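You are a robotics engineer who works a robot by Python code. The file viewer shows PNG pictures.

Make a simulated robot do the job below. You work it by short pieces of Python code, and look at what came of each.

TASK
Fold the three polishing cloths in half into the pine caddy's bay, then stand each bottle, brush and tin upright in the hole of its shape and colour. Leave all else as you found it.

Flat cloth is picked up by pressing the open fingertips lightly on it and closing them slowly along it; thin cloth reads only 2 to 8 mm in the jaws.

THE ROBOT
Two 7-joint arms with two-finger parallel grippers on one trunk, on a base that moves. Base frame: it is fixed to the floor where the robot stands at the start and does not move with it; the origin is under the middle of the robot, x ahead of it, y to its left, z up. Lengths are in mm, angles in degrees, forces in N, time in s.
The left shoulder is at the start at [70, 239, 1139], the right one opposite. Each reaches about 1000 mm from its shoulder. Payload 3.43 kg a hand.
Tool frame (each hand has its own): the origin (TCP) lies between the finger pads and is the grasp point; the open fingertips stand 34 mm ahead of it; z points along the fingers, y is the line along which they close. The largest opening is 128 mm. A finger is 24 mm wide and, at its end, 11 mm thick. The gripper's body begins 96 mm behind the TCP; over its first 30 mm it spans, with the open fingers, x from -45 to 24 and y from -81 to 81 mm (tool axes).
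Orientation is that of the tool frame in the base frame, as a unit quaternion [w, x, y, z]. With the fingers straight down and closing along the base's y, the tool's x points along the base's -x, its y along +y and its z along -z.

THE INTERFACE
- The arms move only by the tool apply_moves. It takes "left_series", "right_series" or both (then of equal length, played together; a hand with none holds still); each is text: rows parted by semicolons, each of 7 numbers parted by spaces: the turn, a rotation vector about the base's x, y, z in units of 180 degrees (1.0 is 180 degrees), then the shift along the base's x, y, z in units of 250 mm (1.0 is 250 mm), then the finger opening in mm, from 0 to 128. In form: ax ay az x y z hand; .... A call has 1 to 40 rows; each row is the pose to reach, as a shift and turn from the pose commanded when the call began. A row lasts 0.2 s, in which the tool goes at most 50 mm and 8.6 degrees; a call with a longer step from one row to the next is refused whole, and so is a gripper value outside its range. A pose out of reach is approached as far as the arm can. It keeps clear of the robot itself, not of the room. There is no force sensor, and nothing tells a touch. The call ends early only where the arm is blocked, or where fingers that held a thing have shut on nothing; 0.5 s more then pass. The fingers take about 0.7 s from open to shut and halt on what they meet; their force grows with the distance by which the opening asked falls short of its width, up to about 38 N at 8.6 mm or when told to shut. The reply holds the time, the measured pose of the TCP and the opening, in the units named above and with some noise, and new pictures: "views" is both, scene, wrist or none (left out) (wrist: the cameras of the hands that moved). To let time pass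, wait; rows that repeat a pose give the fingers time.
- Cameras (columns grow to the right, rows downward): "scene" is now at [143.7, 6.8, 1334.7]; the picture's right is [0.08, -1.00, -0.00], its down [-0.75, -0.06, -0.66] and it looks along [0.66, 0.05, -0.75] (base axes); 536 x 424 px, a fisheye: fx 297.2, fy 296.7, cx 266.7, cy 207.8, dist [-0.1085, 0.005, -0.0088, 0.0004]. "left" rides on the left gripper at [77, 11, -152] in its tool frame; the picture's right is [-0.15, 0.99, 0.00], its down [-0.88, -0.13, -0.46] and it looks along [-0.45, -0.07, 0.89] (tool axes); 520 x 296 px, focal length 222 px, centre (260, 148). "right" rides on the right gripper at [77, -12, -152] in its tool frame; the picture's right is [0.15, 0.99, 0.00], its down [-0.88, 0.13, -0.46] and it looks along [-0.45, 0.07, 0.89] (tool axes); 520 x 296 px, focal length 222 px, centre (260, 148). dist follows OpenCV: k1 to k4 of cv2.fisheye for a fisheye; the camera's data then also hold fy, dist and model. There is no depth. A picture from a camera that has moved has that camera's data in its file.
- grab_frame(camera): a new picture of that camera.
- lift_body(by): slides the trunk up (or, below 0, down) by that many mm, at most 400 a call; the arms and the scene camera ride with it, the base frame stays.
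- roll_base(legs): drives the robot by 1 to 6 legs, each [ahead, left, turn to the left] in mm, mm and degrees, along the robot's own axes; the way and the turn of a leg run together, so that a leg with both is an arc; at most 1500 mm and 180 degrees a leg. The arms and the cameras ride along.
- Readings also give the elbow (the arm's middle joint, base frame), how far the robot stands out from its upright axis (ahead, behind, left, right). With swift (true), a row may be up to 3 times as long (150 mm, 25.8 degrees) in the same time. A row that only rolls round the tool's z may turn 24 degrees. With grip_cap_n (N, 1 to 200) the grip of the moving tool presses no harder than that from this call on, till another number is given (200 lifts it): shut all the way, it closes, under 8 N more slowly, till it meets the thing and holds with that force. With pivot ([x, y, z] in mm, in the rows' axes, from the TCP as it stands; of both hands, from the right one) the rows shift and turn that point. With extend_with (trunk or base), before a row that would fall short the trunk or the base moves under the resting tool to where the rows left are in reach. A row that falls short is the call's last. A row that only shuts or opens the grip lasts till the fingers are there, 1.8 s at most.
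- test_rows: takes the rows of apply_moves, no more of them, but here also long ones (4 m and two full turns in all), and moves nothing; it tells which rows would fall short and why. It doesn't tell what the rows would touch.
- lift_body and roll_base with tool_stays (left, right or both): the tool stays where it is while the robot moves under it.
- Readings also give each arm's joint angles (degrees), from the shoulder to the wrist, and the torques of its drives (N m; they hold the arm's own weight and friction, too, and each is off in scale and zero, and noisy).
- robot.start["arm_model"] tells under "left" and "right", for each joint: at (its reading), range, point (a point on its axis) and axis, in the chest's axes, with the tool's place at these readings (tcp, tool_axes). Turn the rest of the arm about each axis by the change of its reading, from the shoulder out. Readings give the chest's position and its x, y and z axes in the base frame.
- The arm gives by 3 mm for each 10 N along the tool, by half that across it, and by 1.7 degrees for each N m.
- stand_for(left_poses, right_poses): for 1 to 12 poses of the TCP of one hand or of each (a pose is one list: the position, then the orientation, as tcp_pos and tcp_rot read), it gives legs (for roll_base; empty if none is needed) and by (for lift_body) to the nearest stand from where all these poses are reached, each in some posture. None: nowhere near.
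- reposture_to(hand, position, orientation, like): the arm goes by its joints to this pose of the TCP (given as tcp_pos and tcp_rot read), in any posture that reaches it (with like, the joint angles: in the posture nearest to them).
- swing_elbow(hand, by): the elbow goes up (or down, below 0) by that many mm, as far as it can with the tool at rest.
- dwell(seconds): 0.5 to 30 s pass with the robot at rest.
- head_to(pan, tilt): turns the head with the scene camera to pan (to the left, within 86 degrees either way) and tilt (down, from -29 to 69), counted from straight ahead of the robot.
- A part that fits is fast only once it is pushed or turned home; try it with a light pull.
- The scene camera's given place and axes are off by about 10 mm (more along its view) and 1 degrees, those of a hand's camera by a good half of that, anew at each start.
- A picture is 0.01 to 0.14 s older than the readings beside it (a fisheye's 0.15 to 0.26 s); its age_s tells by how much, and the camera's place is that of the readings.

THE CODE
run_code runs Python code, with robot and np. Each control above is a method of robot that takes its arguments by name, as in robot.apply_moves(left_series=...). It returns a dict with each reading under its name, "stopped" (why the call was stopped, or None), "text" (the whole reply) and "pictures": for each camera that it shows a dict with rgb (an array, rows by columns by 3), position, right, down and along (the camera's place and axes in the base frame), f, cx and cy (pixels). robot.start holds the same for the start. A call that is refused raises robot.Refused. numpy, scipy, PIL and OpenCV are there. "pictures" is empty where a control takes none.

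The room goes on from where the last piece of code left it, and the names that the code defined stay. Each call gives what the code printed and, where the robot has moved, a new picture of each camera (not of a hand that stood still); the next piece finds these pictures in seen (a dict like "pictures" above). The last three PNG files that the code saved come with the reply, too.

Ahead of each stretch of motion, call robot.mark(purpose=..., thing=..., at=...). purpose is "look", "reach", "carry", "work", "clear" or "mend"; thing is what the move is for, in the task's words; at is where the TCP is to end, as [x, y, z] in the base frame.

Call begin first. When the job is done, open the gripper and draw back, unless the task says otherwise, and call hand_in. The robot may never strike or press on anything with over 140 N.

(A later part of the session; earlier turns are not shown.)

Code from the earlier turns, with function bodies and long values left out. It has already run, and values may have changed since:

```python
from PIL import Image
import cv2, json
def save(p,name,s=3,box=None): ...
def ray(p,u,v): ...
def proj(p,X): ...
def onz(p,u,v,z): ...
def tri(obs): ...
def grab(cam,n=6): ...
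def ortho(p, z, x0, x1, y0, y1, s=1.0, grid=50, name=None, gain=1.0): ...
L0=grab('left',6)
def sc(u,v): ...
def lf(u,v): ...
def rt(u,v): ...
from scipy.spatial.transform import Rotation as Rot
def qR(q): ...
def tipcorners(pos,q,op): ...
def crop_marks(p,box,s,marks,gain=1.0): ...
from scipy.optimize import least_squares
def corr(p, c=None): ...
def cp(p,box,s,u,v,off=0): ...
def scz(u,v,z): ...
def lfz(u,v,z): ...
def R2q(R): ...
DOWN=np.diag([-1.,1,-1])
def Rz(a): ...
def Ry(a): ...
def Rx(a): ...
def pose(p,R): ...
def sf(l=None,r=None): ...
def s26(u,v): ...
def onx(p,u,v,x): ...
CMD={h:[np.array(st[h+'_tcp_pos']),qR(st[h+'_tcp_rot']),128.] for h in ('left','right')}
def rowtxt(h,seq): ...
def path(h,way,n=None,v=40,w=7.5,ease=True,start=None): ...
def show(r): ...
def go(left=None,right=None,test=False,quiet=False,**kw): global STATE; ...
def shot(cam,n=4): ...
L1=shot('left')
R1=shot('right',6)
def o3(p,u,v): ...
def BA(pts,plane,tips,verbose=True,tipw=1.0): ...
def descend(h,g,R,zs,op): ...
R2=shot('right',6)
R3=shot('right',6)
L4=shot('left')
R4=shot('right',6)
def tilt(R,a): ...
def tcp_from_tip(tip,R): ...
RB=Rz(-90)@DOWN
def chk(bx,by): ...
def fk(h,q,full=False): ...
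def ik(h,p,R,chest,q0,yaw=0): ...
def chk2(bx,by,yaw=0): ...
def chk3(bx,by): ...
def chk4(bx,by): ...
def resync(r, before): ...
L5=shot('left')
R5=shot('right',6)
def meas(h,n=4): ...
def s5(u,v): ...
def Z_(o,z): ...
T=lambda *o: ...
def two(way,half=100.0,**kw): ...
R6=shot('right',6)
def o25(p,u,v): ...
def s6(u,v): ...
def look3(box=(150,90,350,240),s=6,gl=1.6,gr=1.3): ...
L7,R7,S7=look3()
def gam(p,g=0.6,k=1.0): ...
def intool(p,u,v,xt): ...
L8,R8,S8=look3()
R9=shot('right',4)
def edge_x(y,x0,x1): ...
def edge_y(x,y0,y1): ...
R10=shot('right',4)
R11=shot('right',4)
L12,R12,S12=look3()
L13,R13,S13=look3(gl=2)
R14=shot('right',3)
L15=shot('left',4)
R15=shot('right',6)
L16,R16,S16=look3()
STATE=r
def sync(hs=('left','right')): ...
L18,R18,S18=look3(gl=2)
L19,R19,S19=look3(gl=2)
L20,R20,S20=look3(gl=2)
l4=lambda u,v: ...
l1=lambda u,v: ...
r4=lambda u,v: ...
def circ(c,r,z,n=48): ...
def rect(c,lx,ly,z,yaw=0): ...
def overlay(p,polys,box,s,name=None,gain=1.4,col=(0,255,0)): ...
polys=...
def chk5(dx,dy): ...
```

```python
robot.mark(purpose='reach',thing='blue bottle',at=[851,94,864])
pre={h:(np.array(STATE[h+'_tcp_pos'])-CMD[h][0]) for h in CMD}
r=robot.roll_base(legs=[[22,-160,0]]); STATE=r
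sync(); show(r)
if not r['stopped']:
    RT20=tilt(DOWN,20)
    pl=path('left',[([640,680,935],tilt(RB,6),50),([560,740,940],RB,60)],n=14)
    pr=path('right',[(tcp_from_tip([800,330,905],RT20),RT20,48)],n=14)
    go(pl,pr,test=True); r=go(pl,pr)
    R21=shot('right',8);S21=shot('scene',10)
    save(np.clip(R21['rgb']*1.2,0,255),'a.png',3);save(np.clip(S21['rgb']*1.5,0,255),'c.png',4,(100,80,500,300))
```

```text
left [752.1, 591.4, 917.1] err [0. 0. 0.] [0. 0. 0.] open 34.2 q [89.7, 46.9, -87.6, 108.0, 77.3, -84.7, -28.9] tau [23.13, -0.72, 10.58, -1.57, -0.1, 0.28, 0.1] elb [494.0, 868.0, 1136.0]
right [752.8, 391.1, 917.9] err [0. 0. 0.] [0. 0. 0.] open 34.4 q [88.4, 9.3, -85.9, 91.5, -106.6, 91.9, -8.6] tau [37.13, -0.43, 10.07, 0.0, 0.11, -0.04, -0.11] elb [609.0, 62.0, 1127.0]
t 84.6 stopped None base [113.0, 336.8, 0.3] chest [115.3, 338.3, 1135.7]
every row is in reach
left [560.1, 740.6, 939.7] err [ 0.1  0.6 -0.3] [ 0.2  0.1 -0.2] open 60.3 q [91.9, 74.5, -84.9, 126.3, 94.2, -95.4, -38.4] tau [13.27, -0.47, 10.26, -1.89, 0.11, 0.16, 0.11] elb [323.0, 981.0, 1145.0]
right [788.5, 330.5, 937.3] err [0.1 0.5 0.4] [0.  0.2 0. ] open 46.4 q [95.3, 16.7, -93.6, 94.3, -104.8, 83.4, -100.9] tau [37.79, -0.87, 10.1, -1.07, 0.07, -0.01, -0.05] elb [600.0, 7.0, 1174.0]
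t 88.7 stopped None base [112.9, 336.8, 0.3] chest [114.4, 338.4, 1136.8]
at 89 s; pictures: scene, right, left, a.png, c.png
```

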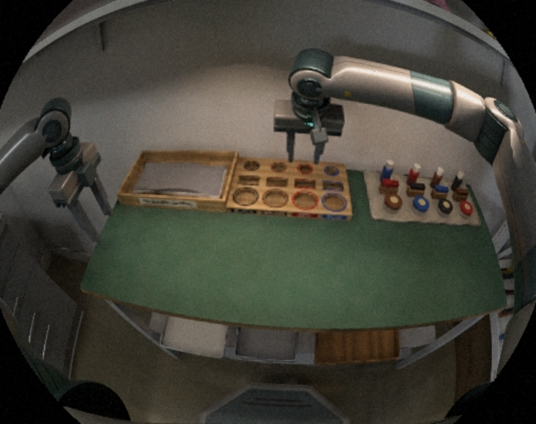

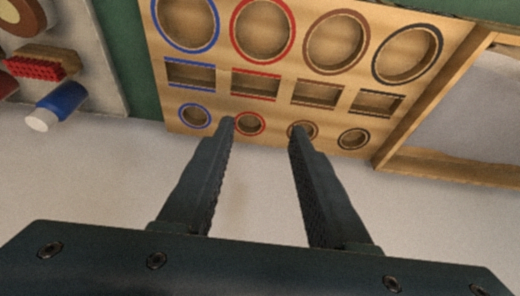

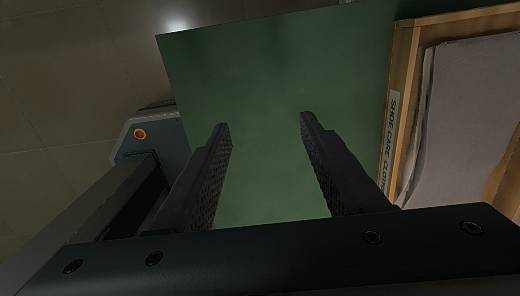

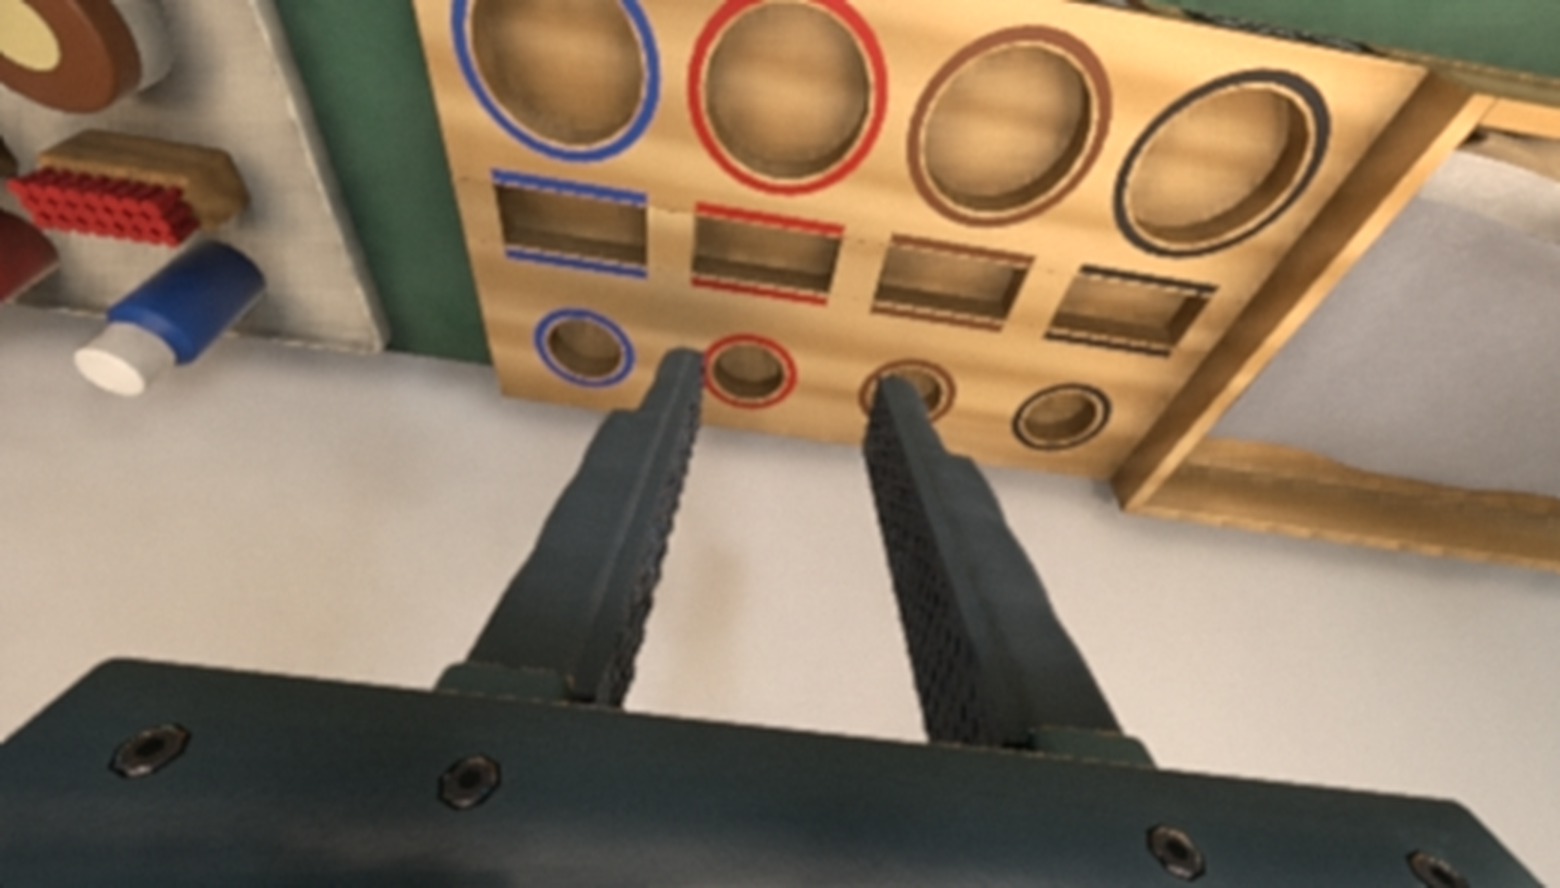

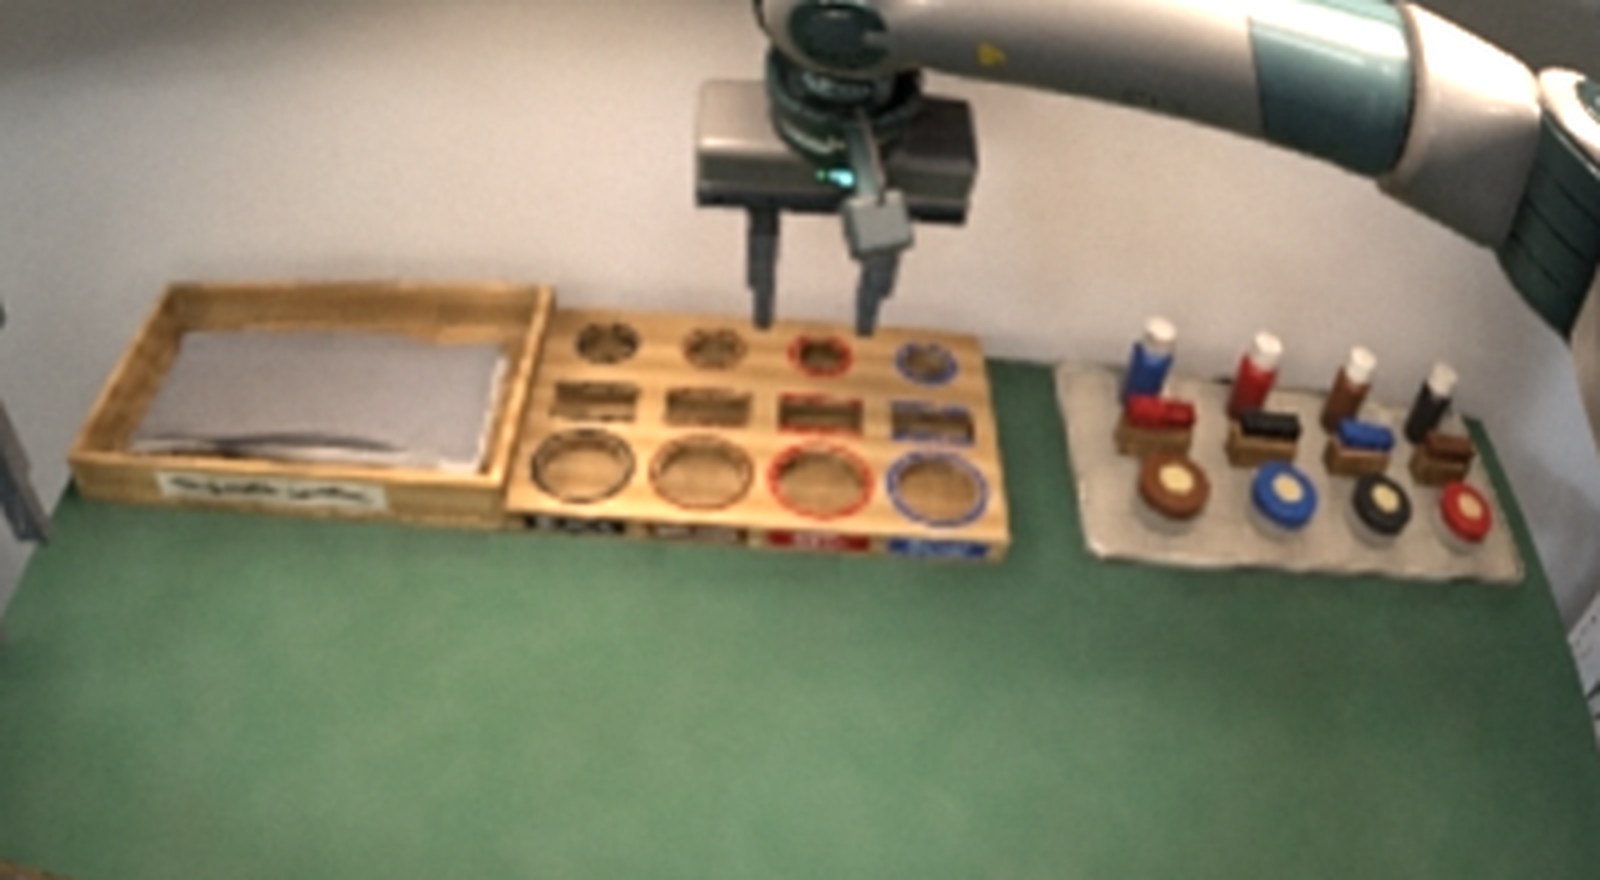

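```python
from scipy.ndimage import map_coordinates
def samp(p,X,pc=None):
    uv=proj(pc or corr(p),X); im=p['rgb']
    ok=(uv[...,0]>1)&(uv[...,0]<im.shape[1]-2)&(uv[...,1]>1)&(uv[...,1]<im.shape[0]-2)
    return np.stack([map_coordinates(im[...,k],[uv[...,1],uv[...,0]],order=1,mode='nearest') for k in range(3)],-1),ok
def fit_ring(p,c,r,z,span=3.2,n=72):
    pc=corr(p); c=np.array(c[:2],float); a=np.linspace(0,2*np.pi,n,endpoint=False); U=np.stack([np.cos(a),np.sin(a)],1)
    # coarse search
    best=None
    for dx in np.arange(-5,5.1,1):
        for dy in np.arange(-5,5.1,1):
            rr=np.array([r-2.6,r,r+3.5]); X=np.concatenate([c+[dx,dy]+U[:,None]*rr[None,:,None],np.full((n,3,1),z)],2)
            v,ok=samp(p,X,pc); g=np.log(v[...,1]+3); s=np.clip(np.minimum(g[:,0],g[:,2])-g[:,1],-0.1,0.35)*ok.all(1)
            if best is None or s.sum()>best[0]: best=(s.sum(),dx,dy)
    c=c+best[1:]
    for it in range(3):
        t=np.arange(-span,span+.01,0.2); X=np.concatenate([c+U[:,None]*(r+t)[None,:,None],np.full((n,len(t),1),z)],2)
        v,ok=samp(p,X,pc); g=v[...,1]; bg=np.minimum(g[:,:6].max(1),g[:,-6:].max(1)); d=np.clip(bg[:,None]-g,0,None)
        good=ok.all(1)&(d.max(1)>0.18*bg)&(v[:,-1,0]>1.2*v[:,-1,2])
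        if good.sum()<n*0.55: return None
        w=np.clip(d-0.3*d.max(1,keepdims=True),0,None); tt=(w*t).sum(1)/np.maximum(w.sum(1),1e-6)
        A=np.c_[U[good],np.ones(good.sum())]
        o=least_squares(lambda x:A@x-tt[good],np.zeros(3),loss='soft_l1',f_scale=0.2); c=c+o.x[:2]; r=r+o.x[2]
    return c,r,int(good.sum()),float(np.std(o.fun))
COL=['blue','red','brown','black']
def nominal(kind,i): return np.array([{'tin':748.,'bottle':862.5}[kind]+0.7*i,248+71.4*i])
RING={}
for nm,p in dict(R21=R21,R5=R5,R6=R6,R12=R12,R18=R18,R16=R16,R8=R8,R13=R13,L5=L5,L0=L0,L15=L15).items():
    for kind,r0 in (('tin',29.3),('bottle',19.5)):
        for i in range(4):
            f=fit_ring(p,nominal(kind,i),r0,823)
            if f: RING[nm,kind,i]=(p,f); print(nm,kind,COL[i],f[0].round(2),round(f[1],2),f[2],round(f[3],2))
```

```text
R21 tin blue [749.64 247.95] 29.28 47 0.08
R21 tin red [750.03 318.77] 29.27 57 0.07
R21 tin brown [750.46 389.62] 29.27 72 0.07
R21 tin black [750.87 460.5 ] 29.28 72 0.08
R21 bottle blue [863.42 247.02] 19.3 71 0.15
R21 bottle red [863.72 317.85] 19.3 62 0.12
R21 bottle brown [864.2 388.8] 19.28 44 0.13
R21 bottle black [864.68 459.74] 19.27 68 0.16
R5 tin red [749.13 320.19] 29.12 68 0.14
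R5 tin brown [749.59 390.91] 29.19 72 0.1
R5 tin black [750.08 461.72] 29.25 59 0.1
R5 bottle red [862.9  319.35] 19.26 68 0.21
R5 bottle brown [863.36 390.27] 19.3 72 0.1
R5 bottle black [863.92 461.07] 19.35 72 0.07
R6 tin black [751.09 462.02] 29.19 72 0.17
R6 bottle black [864.56 461.58] 19.21 72 0.15
R12 tin black [751.06 461.83] 29.2 72 0.16
R12 bottle brown [864.19 390.34] 19.26 43 0.13
R12 bottle black [864.63 461.28] 19.26 72 0.11
R18 tin black [751.12 461.86] 29.18 72 0.15
R18 bottle brown [864.1  390.42] 19.27 43 0.15
R18 bottle black [864.59 461.32] 19.26 72 0.15
R16 tin black [750.36 462.08] 29.07 59 0.16
R16 bottle black [864.05 461.55] 19.03 48 0.17
R8 bottle black [863.68 461.65] 19.19 71 0.2
R13 bottle black [863.96 461.55] 19.21 72 0.14
L5 tin brown [749.89 389.92] 29.47 72 0.25
L5 tin black [750.11 461.02] 29.42 72 0.18
L5 bottle brown [864.06 389.27] 19.54 71 0.2
L5 bottle black [864.18 460.41] 19.52 72 0.15
L0 tin blue [748.03 247.48] 29.43 72 0.18
L0 tin red [748.23 318.4 ] 29.38 72 0.18
L0 tin brown [748.63 389.3 ] 29.44 63 0.42
L0 bottle blue [862.26 246.87] 19.59 72 0.17
L0 bottle red [862.66 317.86] 19.5 72 0.18
L0 bottle brown [862.91 389.04] 19.5 72 0.18
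L0 bottle black [863.32 460.27] 19.59 68 0.17
L15 tin red [749.1 319.4] 29.45 72 0.11
L15 tin brown [749.19 390.63] 29.4 44 0.12
at 89 s; pictures: none, as the robot has not moved
```

```python
RS=[R1,R2,R3,R4,R5,R6,R7,R8,R9,R10,R11,R12,R13,R14,R15,R16,R18,R19,R20,R21]
def camA(p):
    A=np.stack([p['right'],p['down'],p['along']],1).astype(float); U,_,Vt=np.linalg.svd(A); return U@Vt
MP=np.array([p['R'].T@(p['position']-p['tcp']) for p in RS]); MR=Rot.from_matrix([p['R'].T@camA(p) for p in RS])
mp=np.median(MP,0); mr=MR.mean().as_matrix(); print(mp,MP.std(0),np.std((MR*MR.mean().inv()).as_rotvec(degrees=True),0))
def toolpose(p):
    R=camA(p)@mr.T; return p['position']-R@mp,R
for i in range(3):
    q=robot.grab_frame(camera='right')['pictures']['right']; print(toolpose(q)[0].round(2),Rot.from_matrix(toolpose(q)[1]@RT20.T).as_rotvec(degrees=True).round(2))
def rp(way,**kw):
    return path('right',[(tcp_from_tip(w[0],w[1]),w[1],w[2]) for w in way],**kw)
HOLE={}
for kind in ('tin','bottle'):
    for i in range(4): HOLE[kind,COL[i]]=RING['R21',kind,i][1][0]
robot.mark(purpose='reach',thing='blue bottle',at=tcp_from_tip([864.4,91.7,832],RT20).round(1).tolist())
r=go(right=rp([([832,140,900],RT20,48),([846,95,886],RT20,48),([857,91.7,853],RT20,48),([864.4,91.7,832],RT20,48)],v=32))
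R22=shot('right',8)
def bottle_poly(c,z0=805): return [circ(c,14,z0),circ(c,14,z0+48),circ(c,10.5,z0+69)]
overlay(R22,bottle_poly((860.4,91.7)),(160,50,380,240),6,'a.png',1.2); print(toolpose(R22)[0])
overlay(R21,bottle_poly((860.4,91.7))+[rect((814.6,91.7),20,50,805),rect((814.6,91.7),20,50,830)],(0,20,130,150),8,'b.png',1.2);
```

```text
[  77.59215851  -11.01555507 -152.77422167] [0.20497049 0.2736483  0.2312142 ] [0.05079648 0.06234034 0.05558451]
[789.11 329.89 937.59] [-0.07  0.13 -0.04]
[789.11 329.89 937.59] [-0.07  0.13 -0.04]
[789.11 329.89 937.59] [-0.07  0.13 -0.04]
left [560.0, 740.4, 939.7] err [ 0.   0.4 -0.3] [ 0.2  0.1 -0.2] open 60.3 q [91.9, 74.5, -84.9, 126.2, 94.2, -95.3, -38.6] tau [14.36, -0.87, 10.18, -1.59, 0.1, 0.07, 0.16] elb [322.0, 981.0, 1145.0]
right [853.5, 92.6, 864.3] err [0.7 0.9 0.4] [0.  0.2 0. ] open 46.4 q [89.2, 39.4, -96.2, 90.1, -107.0, 71.1, -125.2] tau [35.93, -0.84, 10.02, -0.73, 0.16, -0.11, -0.11] elb [534.0, -148.0, 1129.0]
t 92.2 stopped None base [112.9, 336.8, 0.3] chest [114.4, 337.4, 1136.6]
[854.15447262  92.11112688 864.53385983]
at 92 s; pictures: scene, right, a.png, b.png
```

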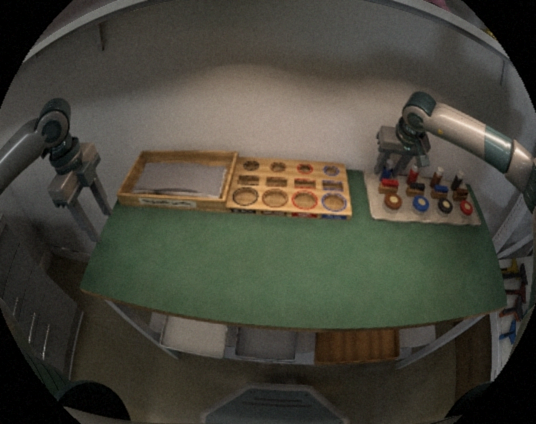

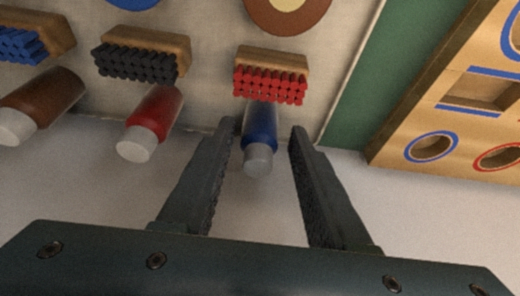

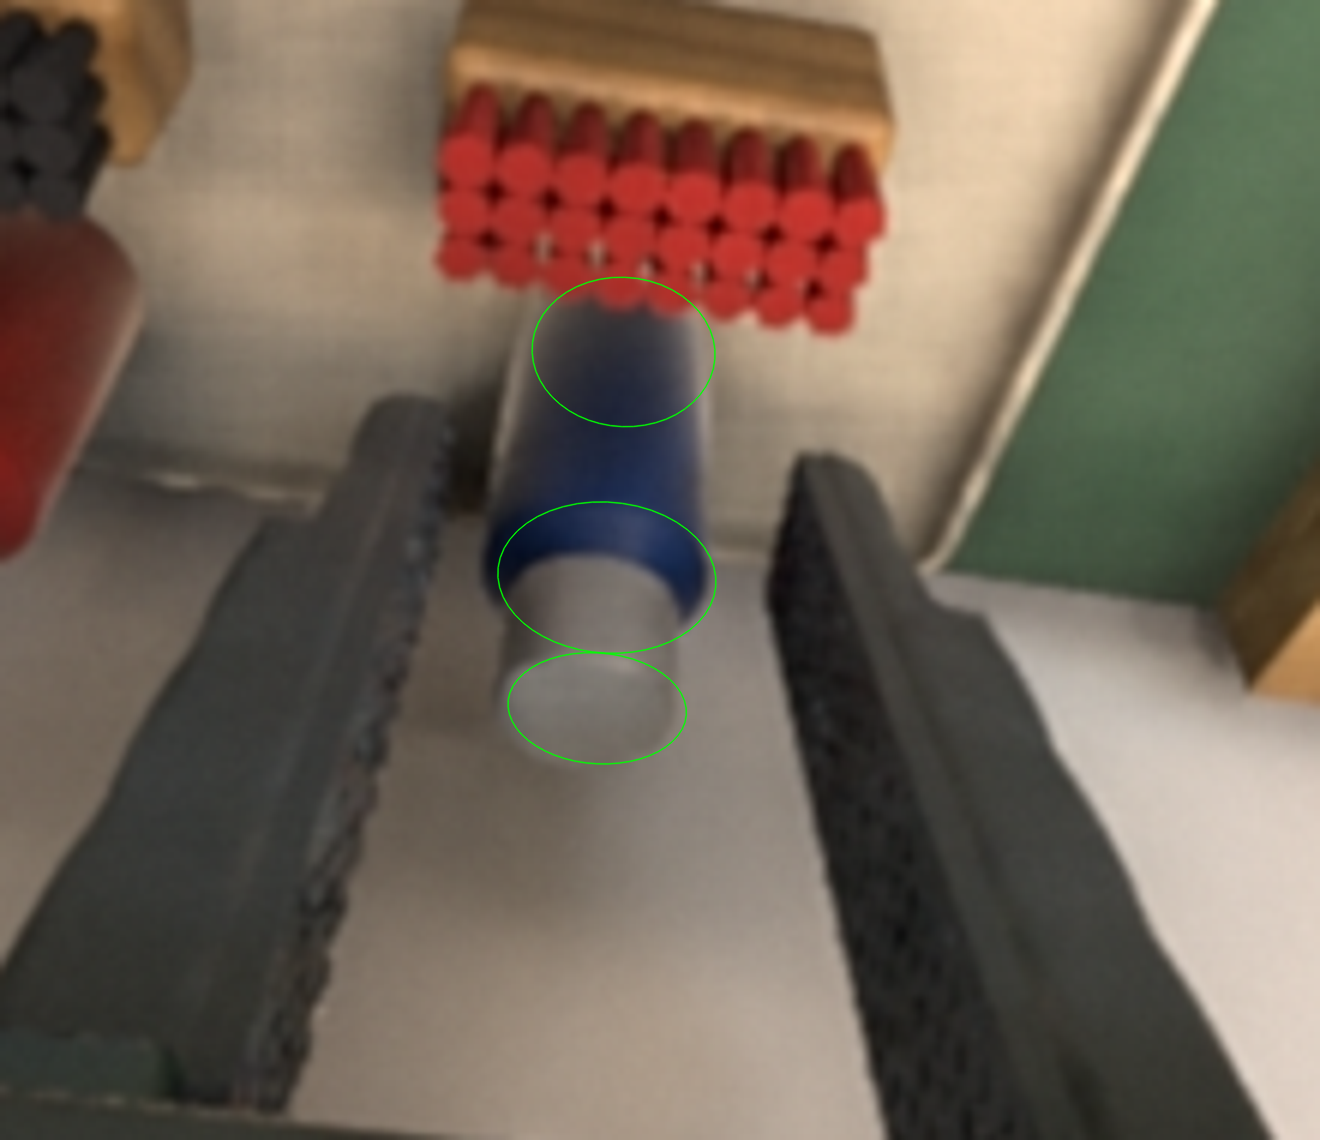

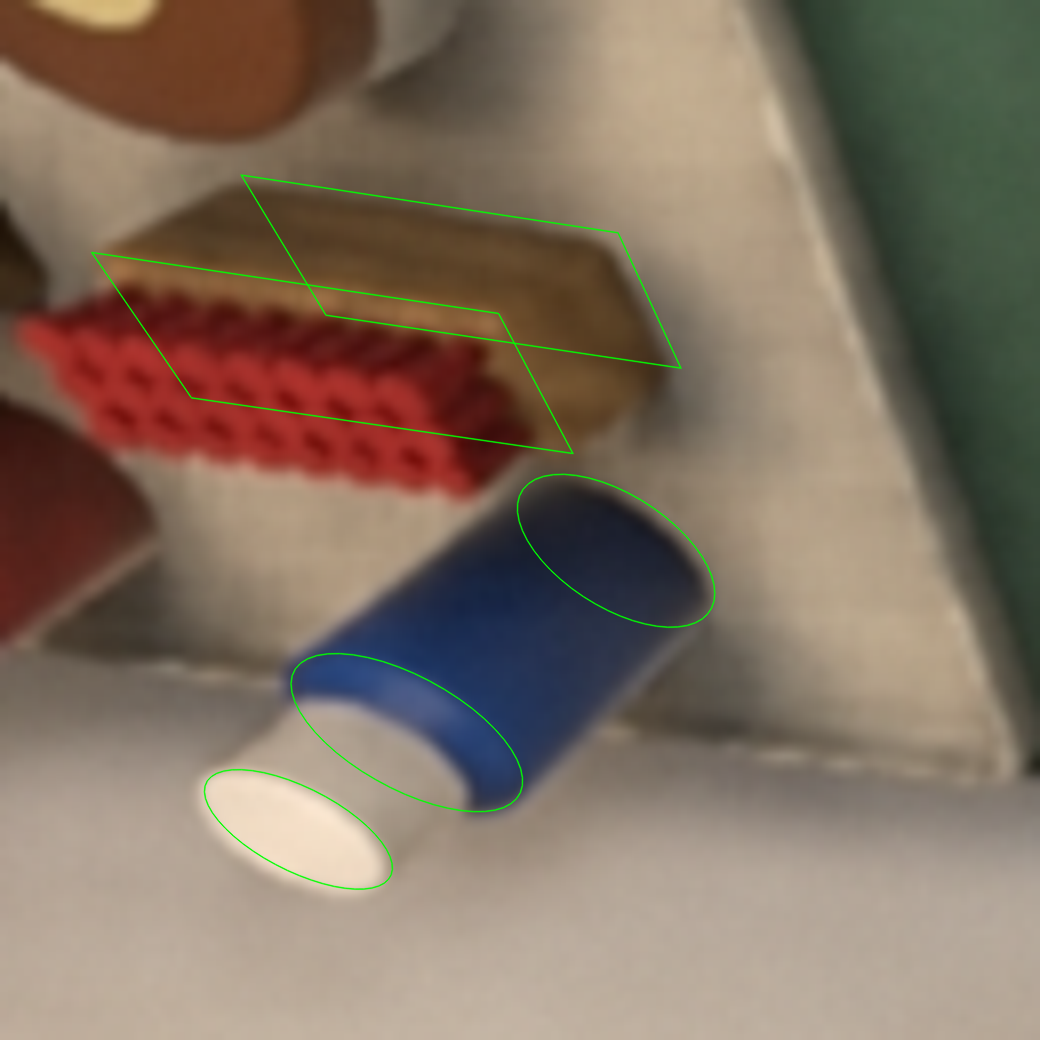

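```python
print(fit_ring(R22,HOLE['bottle','blue'],19.3,823),HOLE['bottle','blue'])
def shift(d,g=None,R=None): return (CMD['right'][0]+np.array(d,float),CMD['right'][1] if R is None else R,CMD['right'][2] if g is None else g)
r=go(right=[shift([0,-1.2,0],40),shift([0,-1.2,0],0)],grip_cap_n=14)
R23=shot('right',6); tp,tR=toolpose(R23); print(tp)
G=dict(off=np.array([860.6,tp[1],805])-tp)
a=overlay(R23,bottle_poly(tp+G['off']),(190,70,340,200),5,None,1.3)
robot.mark(purpose='carry',thing='blue bottle',at=(np.r_[HOLE['bottle','blue'],807]-G['off']).round(1).tolist())
p0=CMD['right'][0].copy(); tgt=np.r_[HOLE['bottle','blue'],830]-G['off']-np.array([0.7,0,0.6])
r=go(right=path('right',[(p0+[0,0,24],RT20,0),(p0+[0,35,42],RT20,0),(tgt+[0,-25,16],RT20,0),(tgt,RT20,0)],v=28))
R24=shot('right',8); tp,tR=toolpose(R24); c=tp+G['off']; print('bottle bottom',c,'hole',HOLE['bottle','blue'])
for k in COL: print(k,fit_ring(R24,HOLE['bottle',k],19.3,823))
b=overlay(R24,bottle_poly(c,c[2])+[circ(HOLE['bottle','blue'],19.3,823)],(190,70,340,200),5,None,1.3)
Image.fromarray(np.hstack([a,b])).save('a.png')
```

```text
(array([863.27614918, 246.63972199]), np.float64(19.35642192377816), 72, 0.1006573197562381) [863.42181678 247.02019767]
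left [560.0, 740.3, 939.8] err [ 0.   0.3 -0.2] [ 0.2  0.1 -0.2] open 60.3 q [91.9, 74.5, -84.9, 126.2, 94.2, -95.3, -38.6] tau [14.04, -0.59, 10.58, -1.73, 0.12, 0.01, 0.11] elb [322.0, 981.0, 1145.0]
right [853.3, 91.6, 864.4] err [0.5 1.1 0.5] [-0.2  0.1 -0. ] open 28.8 q [89.2, 39.4, -96.2, 90.2, -107.2, 71.3, -125.2] tau [35.72, -1.26, 9.72, -0.39, 0.36, -0.17, -0.1] elb [534.0, -148.0, 1129.0]
t 94.3 stopped None base [112.9, 336.8, 0.3] chest [114.2, 337.3, 1136.6]
[854.03968731  91.02964505 864.58130119]
left [560.0, 740.5, 939.7] err [ 0.   0.5 -0.3] [ 0.2  0.1 -0.2] open 60.3 q [91.9, 74.5, -84.9, 126.3, 94.3, -95.4, -38.4] tau [14.53, -0.84, 10.06, -1.66, 0.19, -0.03, 0.03] elb [323.0, 981.0, 1145.0]
right [856.3, 247.7, 888.5] err [ 0.1  0.7 -0.5] [ 0.1 -0.  -0.1] open 28.8 q [90.7, 22.9, -94.8, 85.6, -107.5, 76.6, -114.2] tau [38.93, -0.39, 10.32, -0.37, 0.0, -0.18, -0.05] elb [589.0, -38.0, 1139.0]
t 96.4 stopped None base [112.9, 336.8, 0.3] chest [114.6, 338.0, 1136.6]
bottle bottom [863.38386713 247.32765732 829.15792127] hole [863.42181678 247.02019767]
blue (array([863.1846186 , 247.17944124]), np.float64(19.251987011117475), 49, 0.228310046380778)
red (array([863.72343243, 317.97746148]), np.float64(19.364479151923266), 72, 0.07010280120764334)
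brown (array([864.17152275, 388.86703957]), np.float64(19.356312678709568), 72, 0.08095108268337267)
black (array([864.64097833, 459.85713328]), np.float64(19.319112853673243), 72, 0.09875896051528817)
at 96 s; pictures: scene, right, a.png
```

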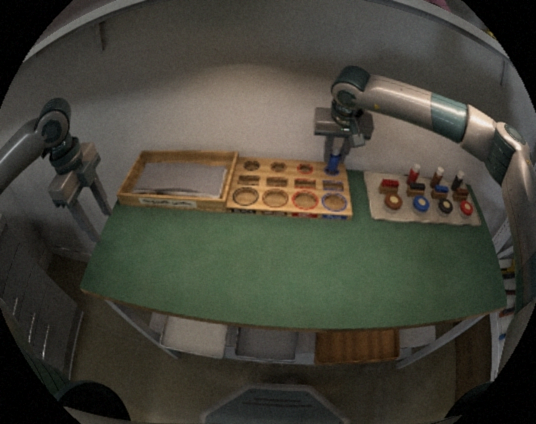

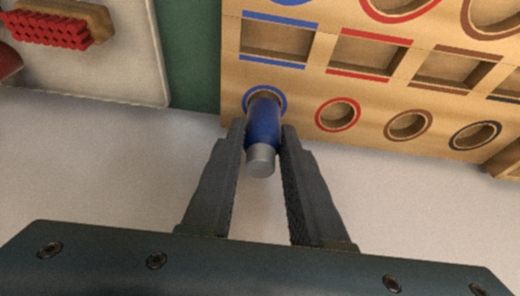

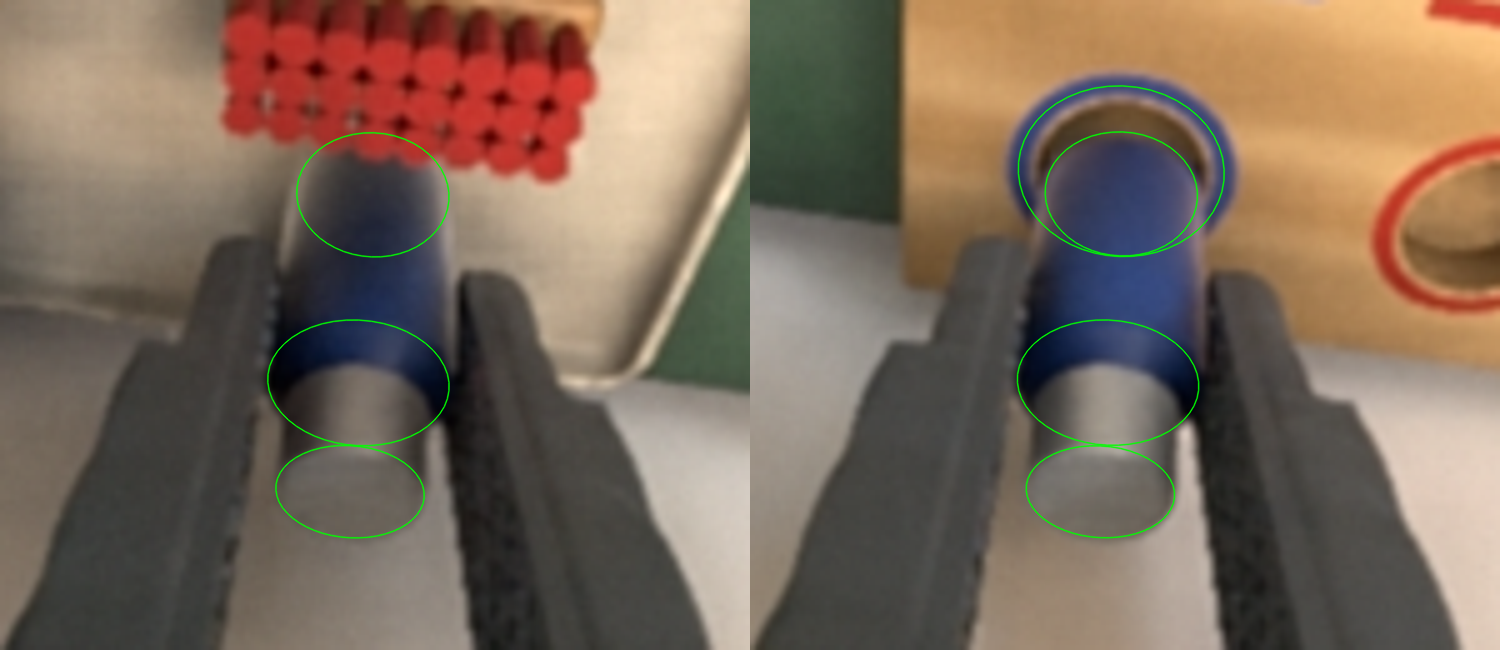

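```python
h=HOLE['tin','red']; hb=HOLE['bottle','red']; hb2=HOLE['bottle','brown']
a=overlay(R21,[circ(h,26,823),circ(h,26,807)],(220,0,310,75),9,None,1.2)
b=overlay(R24,[circ(hb,16,823),circ(hb,16,807),circ(hb2,16,823),circ(hb2,16,807)],(305,80,440,155),6,None,1.2)
Image.fromarray(a).save('a.png');Image.fromarray(b).save('b.png')
o=ortho(corr(R21),823,780,835,210,500,5,grid=10,name='c.png',gain=1.2)
```

```text
at 96 s; pictures: a.png, b.png, c.png
```

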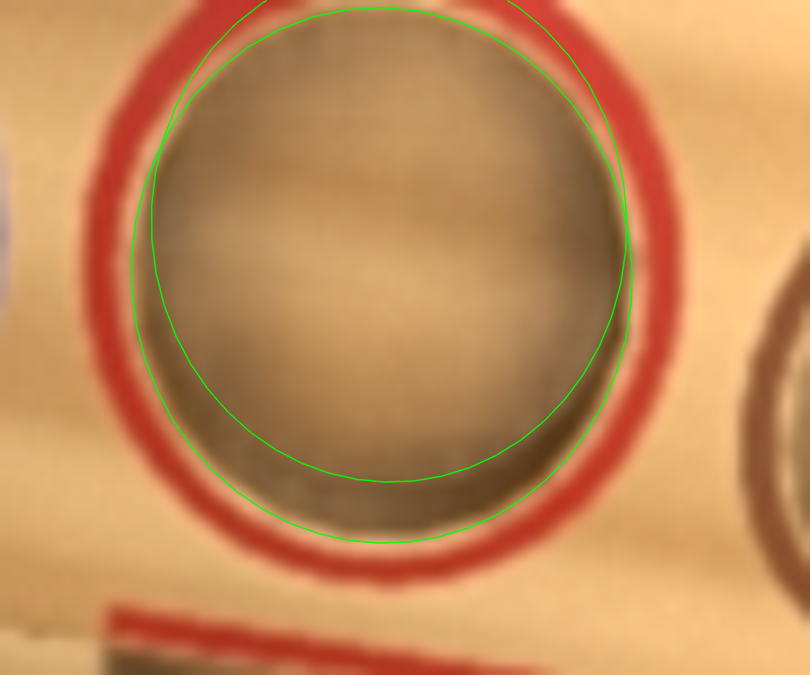

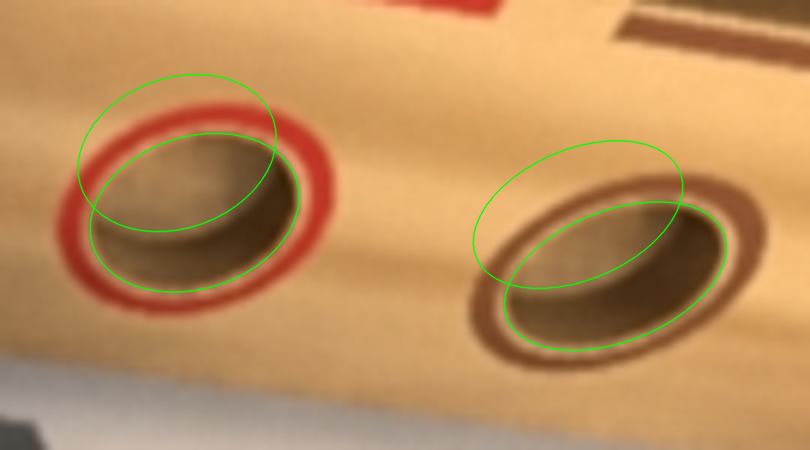

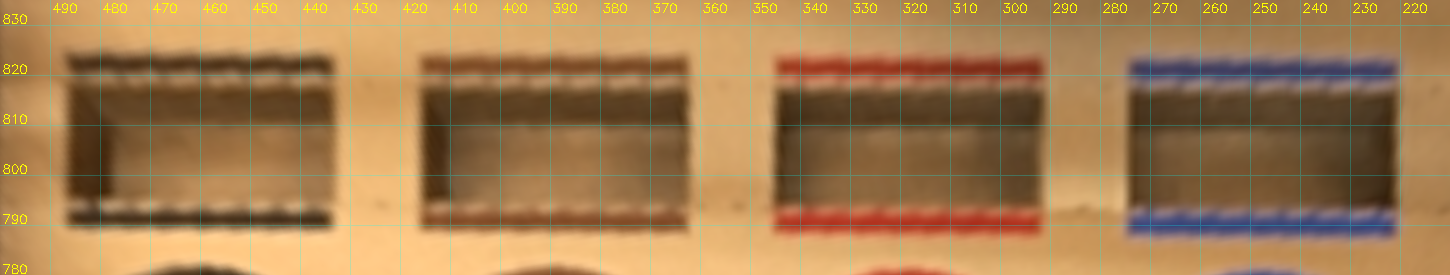

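```python
r=go(right=[shift([-0.5,-0.5,-4]),shift([-0.5,-0.5,-10]),shift([-0.5,-0.5,-17]),shift([-0.5,-0.5,-22])])
R25=shot('right',6); tp,tR=toolpose(R25); c=tp+G['off']; print('bottle bottom',c,'hole',HOLE['bottle','blue'])
overlay(R25,bottle_poly(c,c[2])+[circ(HOLE['bottle','blue'],19.3,823)],(190,70,340,200),6,'a.png',1.3);
```

```text
left [560.0, 740.7, 939.7] err [ 0.   0.7 -0.3] [ 0.2  0.1 -0.2] open 60.3 q [91.9, 74.5, -84.9, 126.3, 94.3, -95.4, -38.5] tau [14.15, -0.66, 10.27, -1.64, 0.14, 0.17, 0.14] elb [323.0, 981.0, 1145.0]
right [855.9, 247.5, 868.3] err [0.2 1.  1.3] [ 0.1 -0.  -0.1] open 28.8 q [89.1, 22.9, -95.5, 85.4, -108.9, 75.2, -113.7] tau [36.98, -0.86, 9.1, -0.56, 0.11, -0.16, -0.07] elb [589.0, -37.0, 1127.0]
t 97.6 stopped None base [112.9, 336.8, 0.3] chest [114.5, 338.0, 1136.6]
bottle bottom [863.16849768 247.067303   808.9451545 ] hole [863.42181678 247.02019767]
at 98 s; pictures: scene, right, a.png
```

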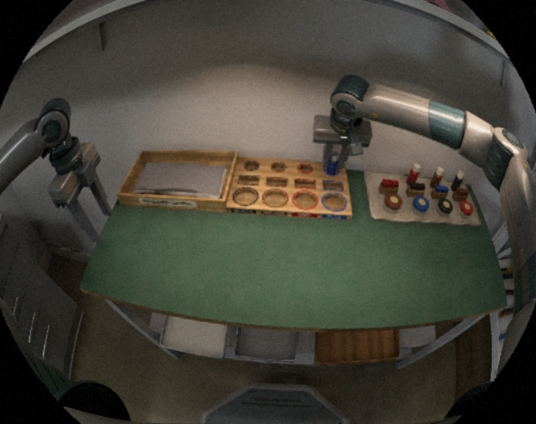

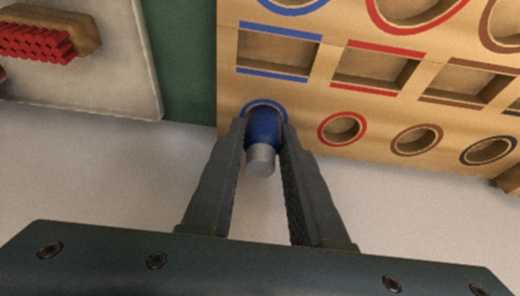

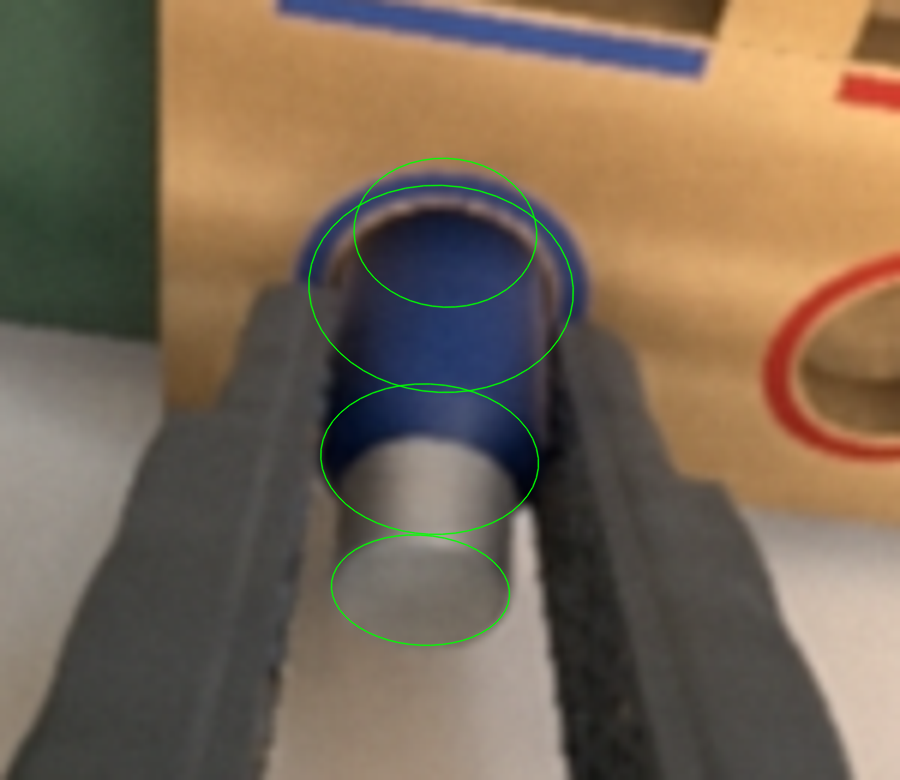

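```python
def bottle_poly(c,z0=805): return [circ(c,14.4,z0),circ(c,14.4,z0+48),circ(c,10.5,z0+69)]
CE=np.array([1.2,0.4,0.5])   # camera-derived pose minus commanded pose, near the tray
def bottle_reach(name,c,prev):
    robot.mark(purpose='clear',thing=prev+' bottle',at=(CMD['right'][0]+[-16,0,58]).round(1).tolist())
    tip=CMD['right'][0]+34*RT20[:,2]
    go(right=[shift([0,0,0],48)]+rp([(tip+[-6,0,25],RT20,48),(tip+[-16,0,54],RT20,48)],v=30,ease=False),quiet=True)
    g=np.array([c[0]+4.6,c[1],832.5])-CE
    robot.mark(purpose='reach',thing=name+' bottle',at=tcp_from_tip(g,RT20).round(1).tolist())
    r=go(right=rp([(tip+[-22,-40,60],RT20,48),(g+[-22,35,62],RT20,48),(g+[-17,2,50],RT20,48),(g+[-7,0,20],RT20,48),(g,RT20,48)],v=38))
    p=shot('right',8); print(toolpose(p)[0],toolpose(p)[0]-CMD['right'][0])
    overlay(p,bottle_poly(c),(180,60,350,210),6,'a.png',1.3)
    return p
BOT={'blue':(861.0,90.9),'red':(860.5,4.9),'brown':(860.0,-81.1),'black':(859.6,-167.1)}
Rp=bottle_reach('red',BOT['red'],'blue')
```

```text
left [559.9, 740.0, 940.0] err [-0.1  0.   0. ] [ 0.2  0.1 -0.2] open 60.3 q [92.0, 74.5, -84.9, 126.2, 94.3, -95.4, -38.5] tau [14.52, -0.5, 10.21, -2.02, 0.19, 0.03, 0.1] elb [323.0, 981.0, 1144.0]
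right [852.4, 4.9, 864.1] err [0.1 0.4 0.2] [-0.1  0.2 -0. ] open 47.7 q [88.4, 47.2, -94.8, 88.6, -105.1, 69.4, -134.9] tau [33.8, -0.84, 9.96, -0.61, 0.1, -0.28, -0.06] elb [497.0, -194.0, 1125.0]
t 101.9 stopped None base [113.0, 336.8, 0.3] chest [114.2, 337.0, 1135.7]
[853.1502198    4.53693254 864.21339991] [0.87890467 0.03693254 0.2638508 ]
at 102 s; pictures: scene, right, a.png
```

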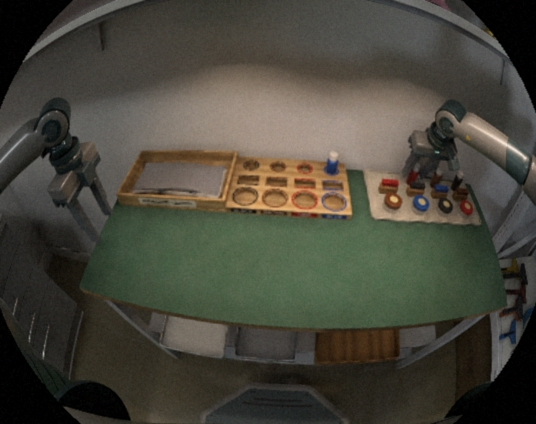

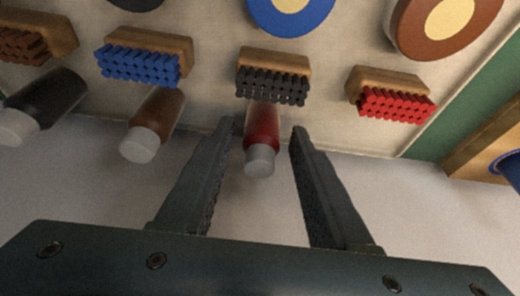

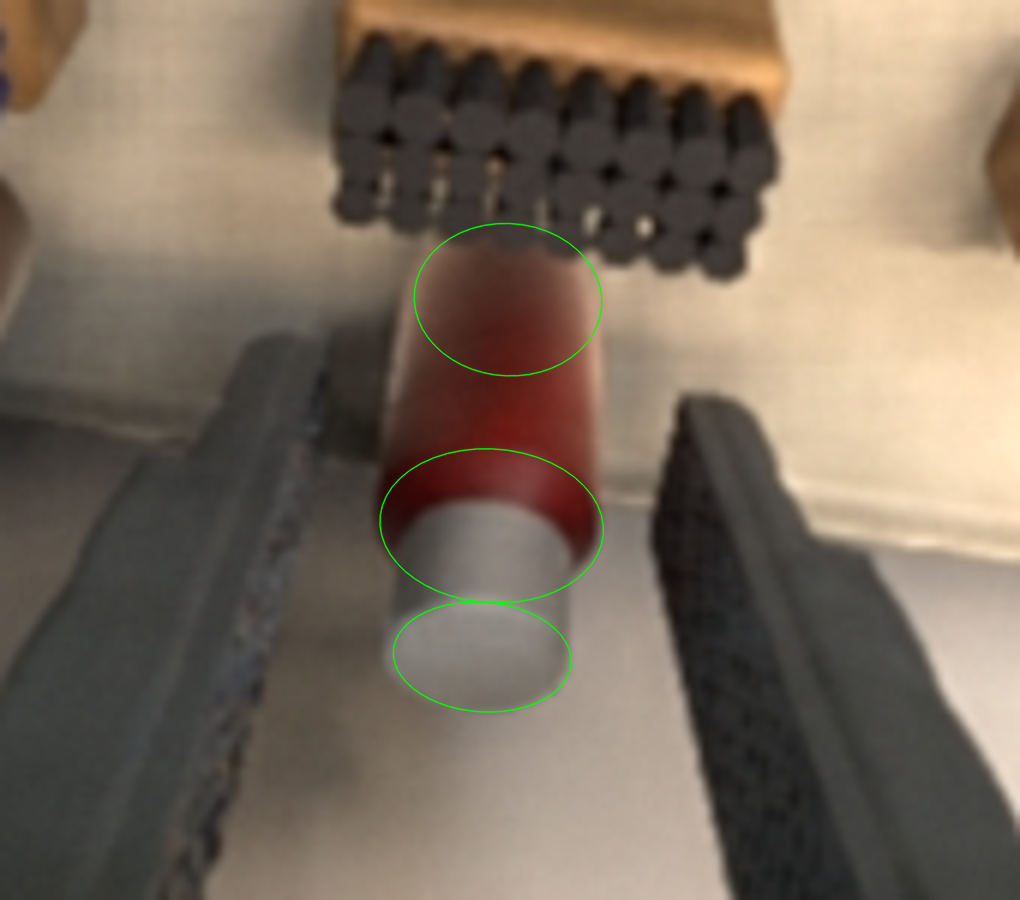

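```python
def bottle_carry(name,c,dy=0):
    r=go(right=[shift([0,dy,0],40),shift([0,dy,0],0)],quiet=True); print('opening',r['right_opening'])
    if not 26<r['right_opening']<31: return
    p=shot('right',3); tp,_=toolpose(p); G['off']=np.array([c[0],tp[1]+0.3,805])-tp
    a=overlay(p,bottle_poly(tp+G['off']),(190,70,340,200),5,None,1.3)
    hole=HOLE['bottle',name]
    robot.mark(purpose='carry',thing=name+' bottle',at=(np.r_[hole,808.5]-G['off']).round(1).tolist())
    p0=CMD['right'][0].copy(); tgt=np.r_[hole,830]-G['off']-np.array([0.8,0.4,0.0])
    r=go(right=path('right',[(p0+[0,0,30],RT20,0),(p0+[-6,30,72],RT20,0),(p0+[-10,90,86],RT20,0),(tgt+[-8,-62,61],RT20,0),(tgt+[-2,-10,42],RT20,0),(tgt+[0,0,14],RT20,0),(tgt,RT20,0)],v=38))
    q=shot('right',8); tp,_=toolpose(q); c=tp+G['off']; f=fit_ring(q,hole,19.3,823); print('bottom',c.round(2),'hole',hole.round(2),f)
    b=overlay(q,bottle_poly(c,c[2])+[circ(hole,19.3,823)],(190,70,340,200),5,None,1.3)
    Image.fromarray(np.hstack([a,b])).save('a.png'); G['c']=c; G['hole']=hole
    return q
overlay(Rp,bottle_poly(BOT['brown'])+bottle_poly(BOT['black']),(0,50,200,180),7,'b.png',1.3)
Rq=bottle_carry('red',BOT['red'])
```

```text
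opening 28.8
left [560.0, 740.7, 939.6] err [ 0.   0.7 -0.4] [ 0.2  0.1 -0.2] open 60.3 q [92.0, 74.5, -84.9, 126.3, 94.3, -95.4, -38.4] tau [14.83, -0.29, 9.62, -1.53, 0.08, 0.12, 0.18] elb [323.0, 981.0, 1145.0]
right [856.4, 317.8, 888.9] err [0.6 0.6 0. ] [ 0.1 -0.1 -0.1] open 28.8 q [91.0, 14.6, -95.4, 80.4, -107.1, 77.1, -111.0] tau [40.78, -0.32, 10.14, -0.37, 0.12, -0.09, -0.12] elb [604.0, 23.0, 1141.0]
t 107.7 stopped None base [112.9, 336.8, 0.3] chest [114.6, 338.4, 1136.5]
bottom [864.26 317.59 830.14] hole [863.72 317.85] (array([863.90391382, 317.98243241]), np.float64(19.302030632463566), 50, 0.26105815793450426)
at 108 s; pictures: scene, right, b.png, a.png
```

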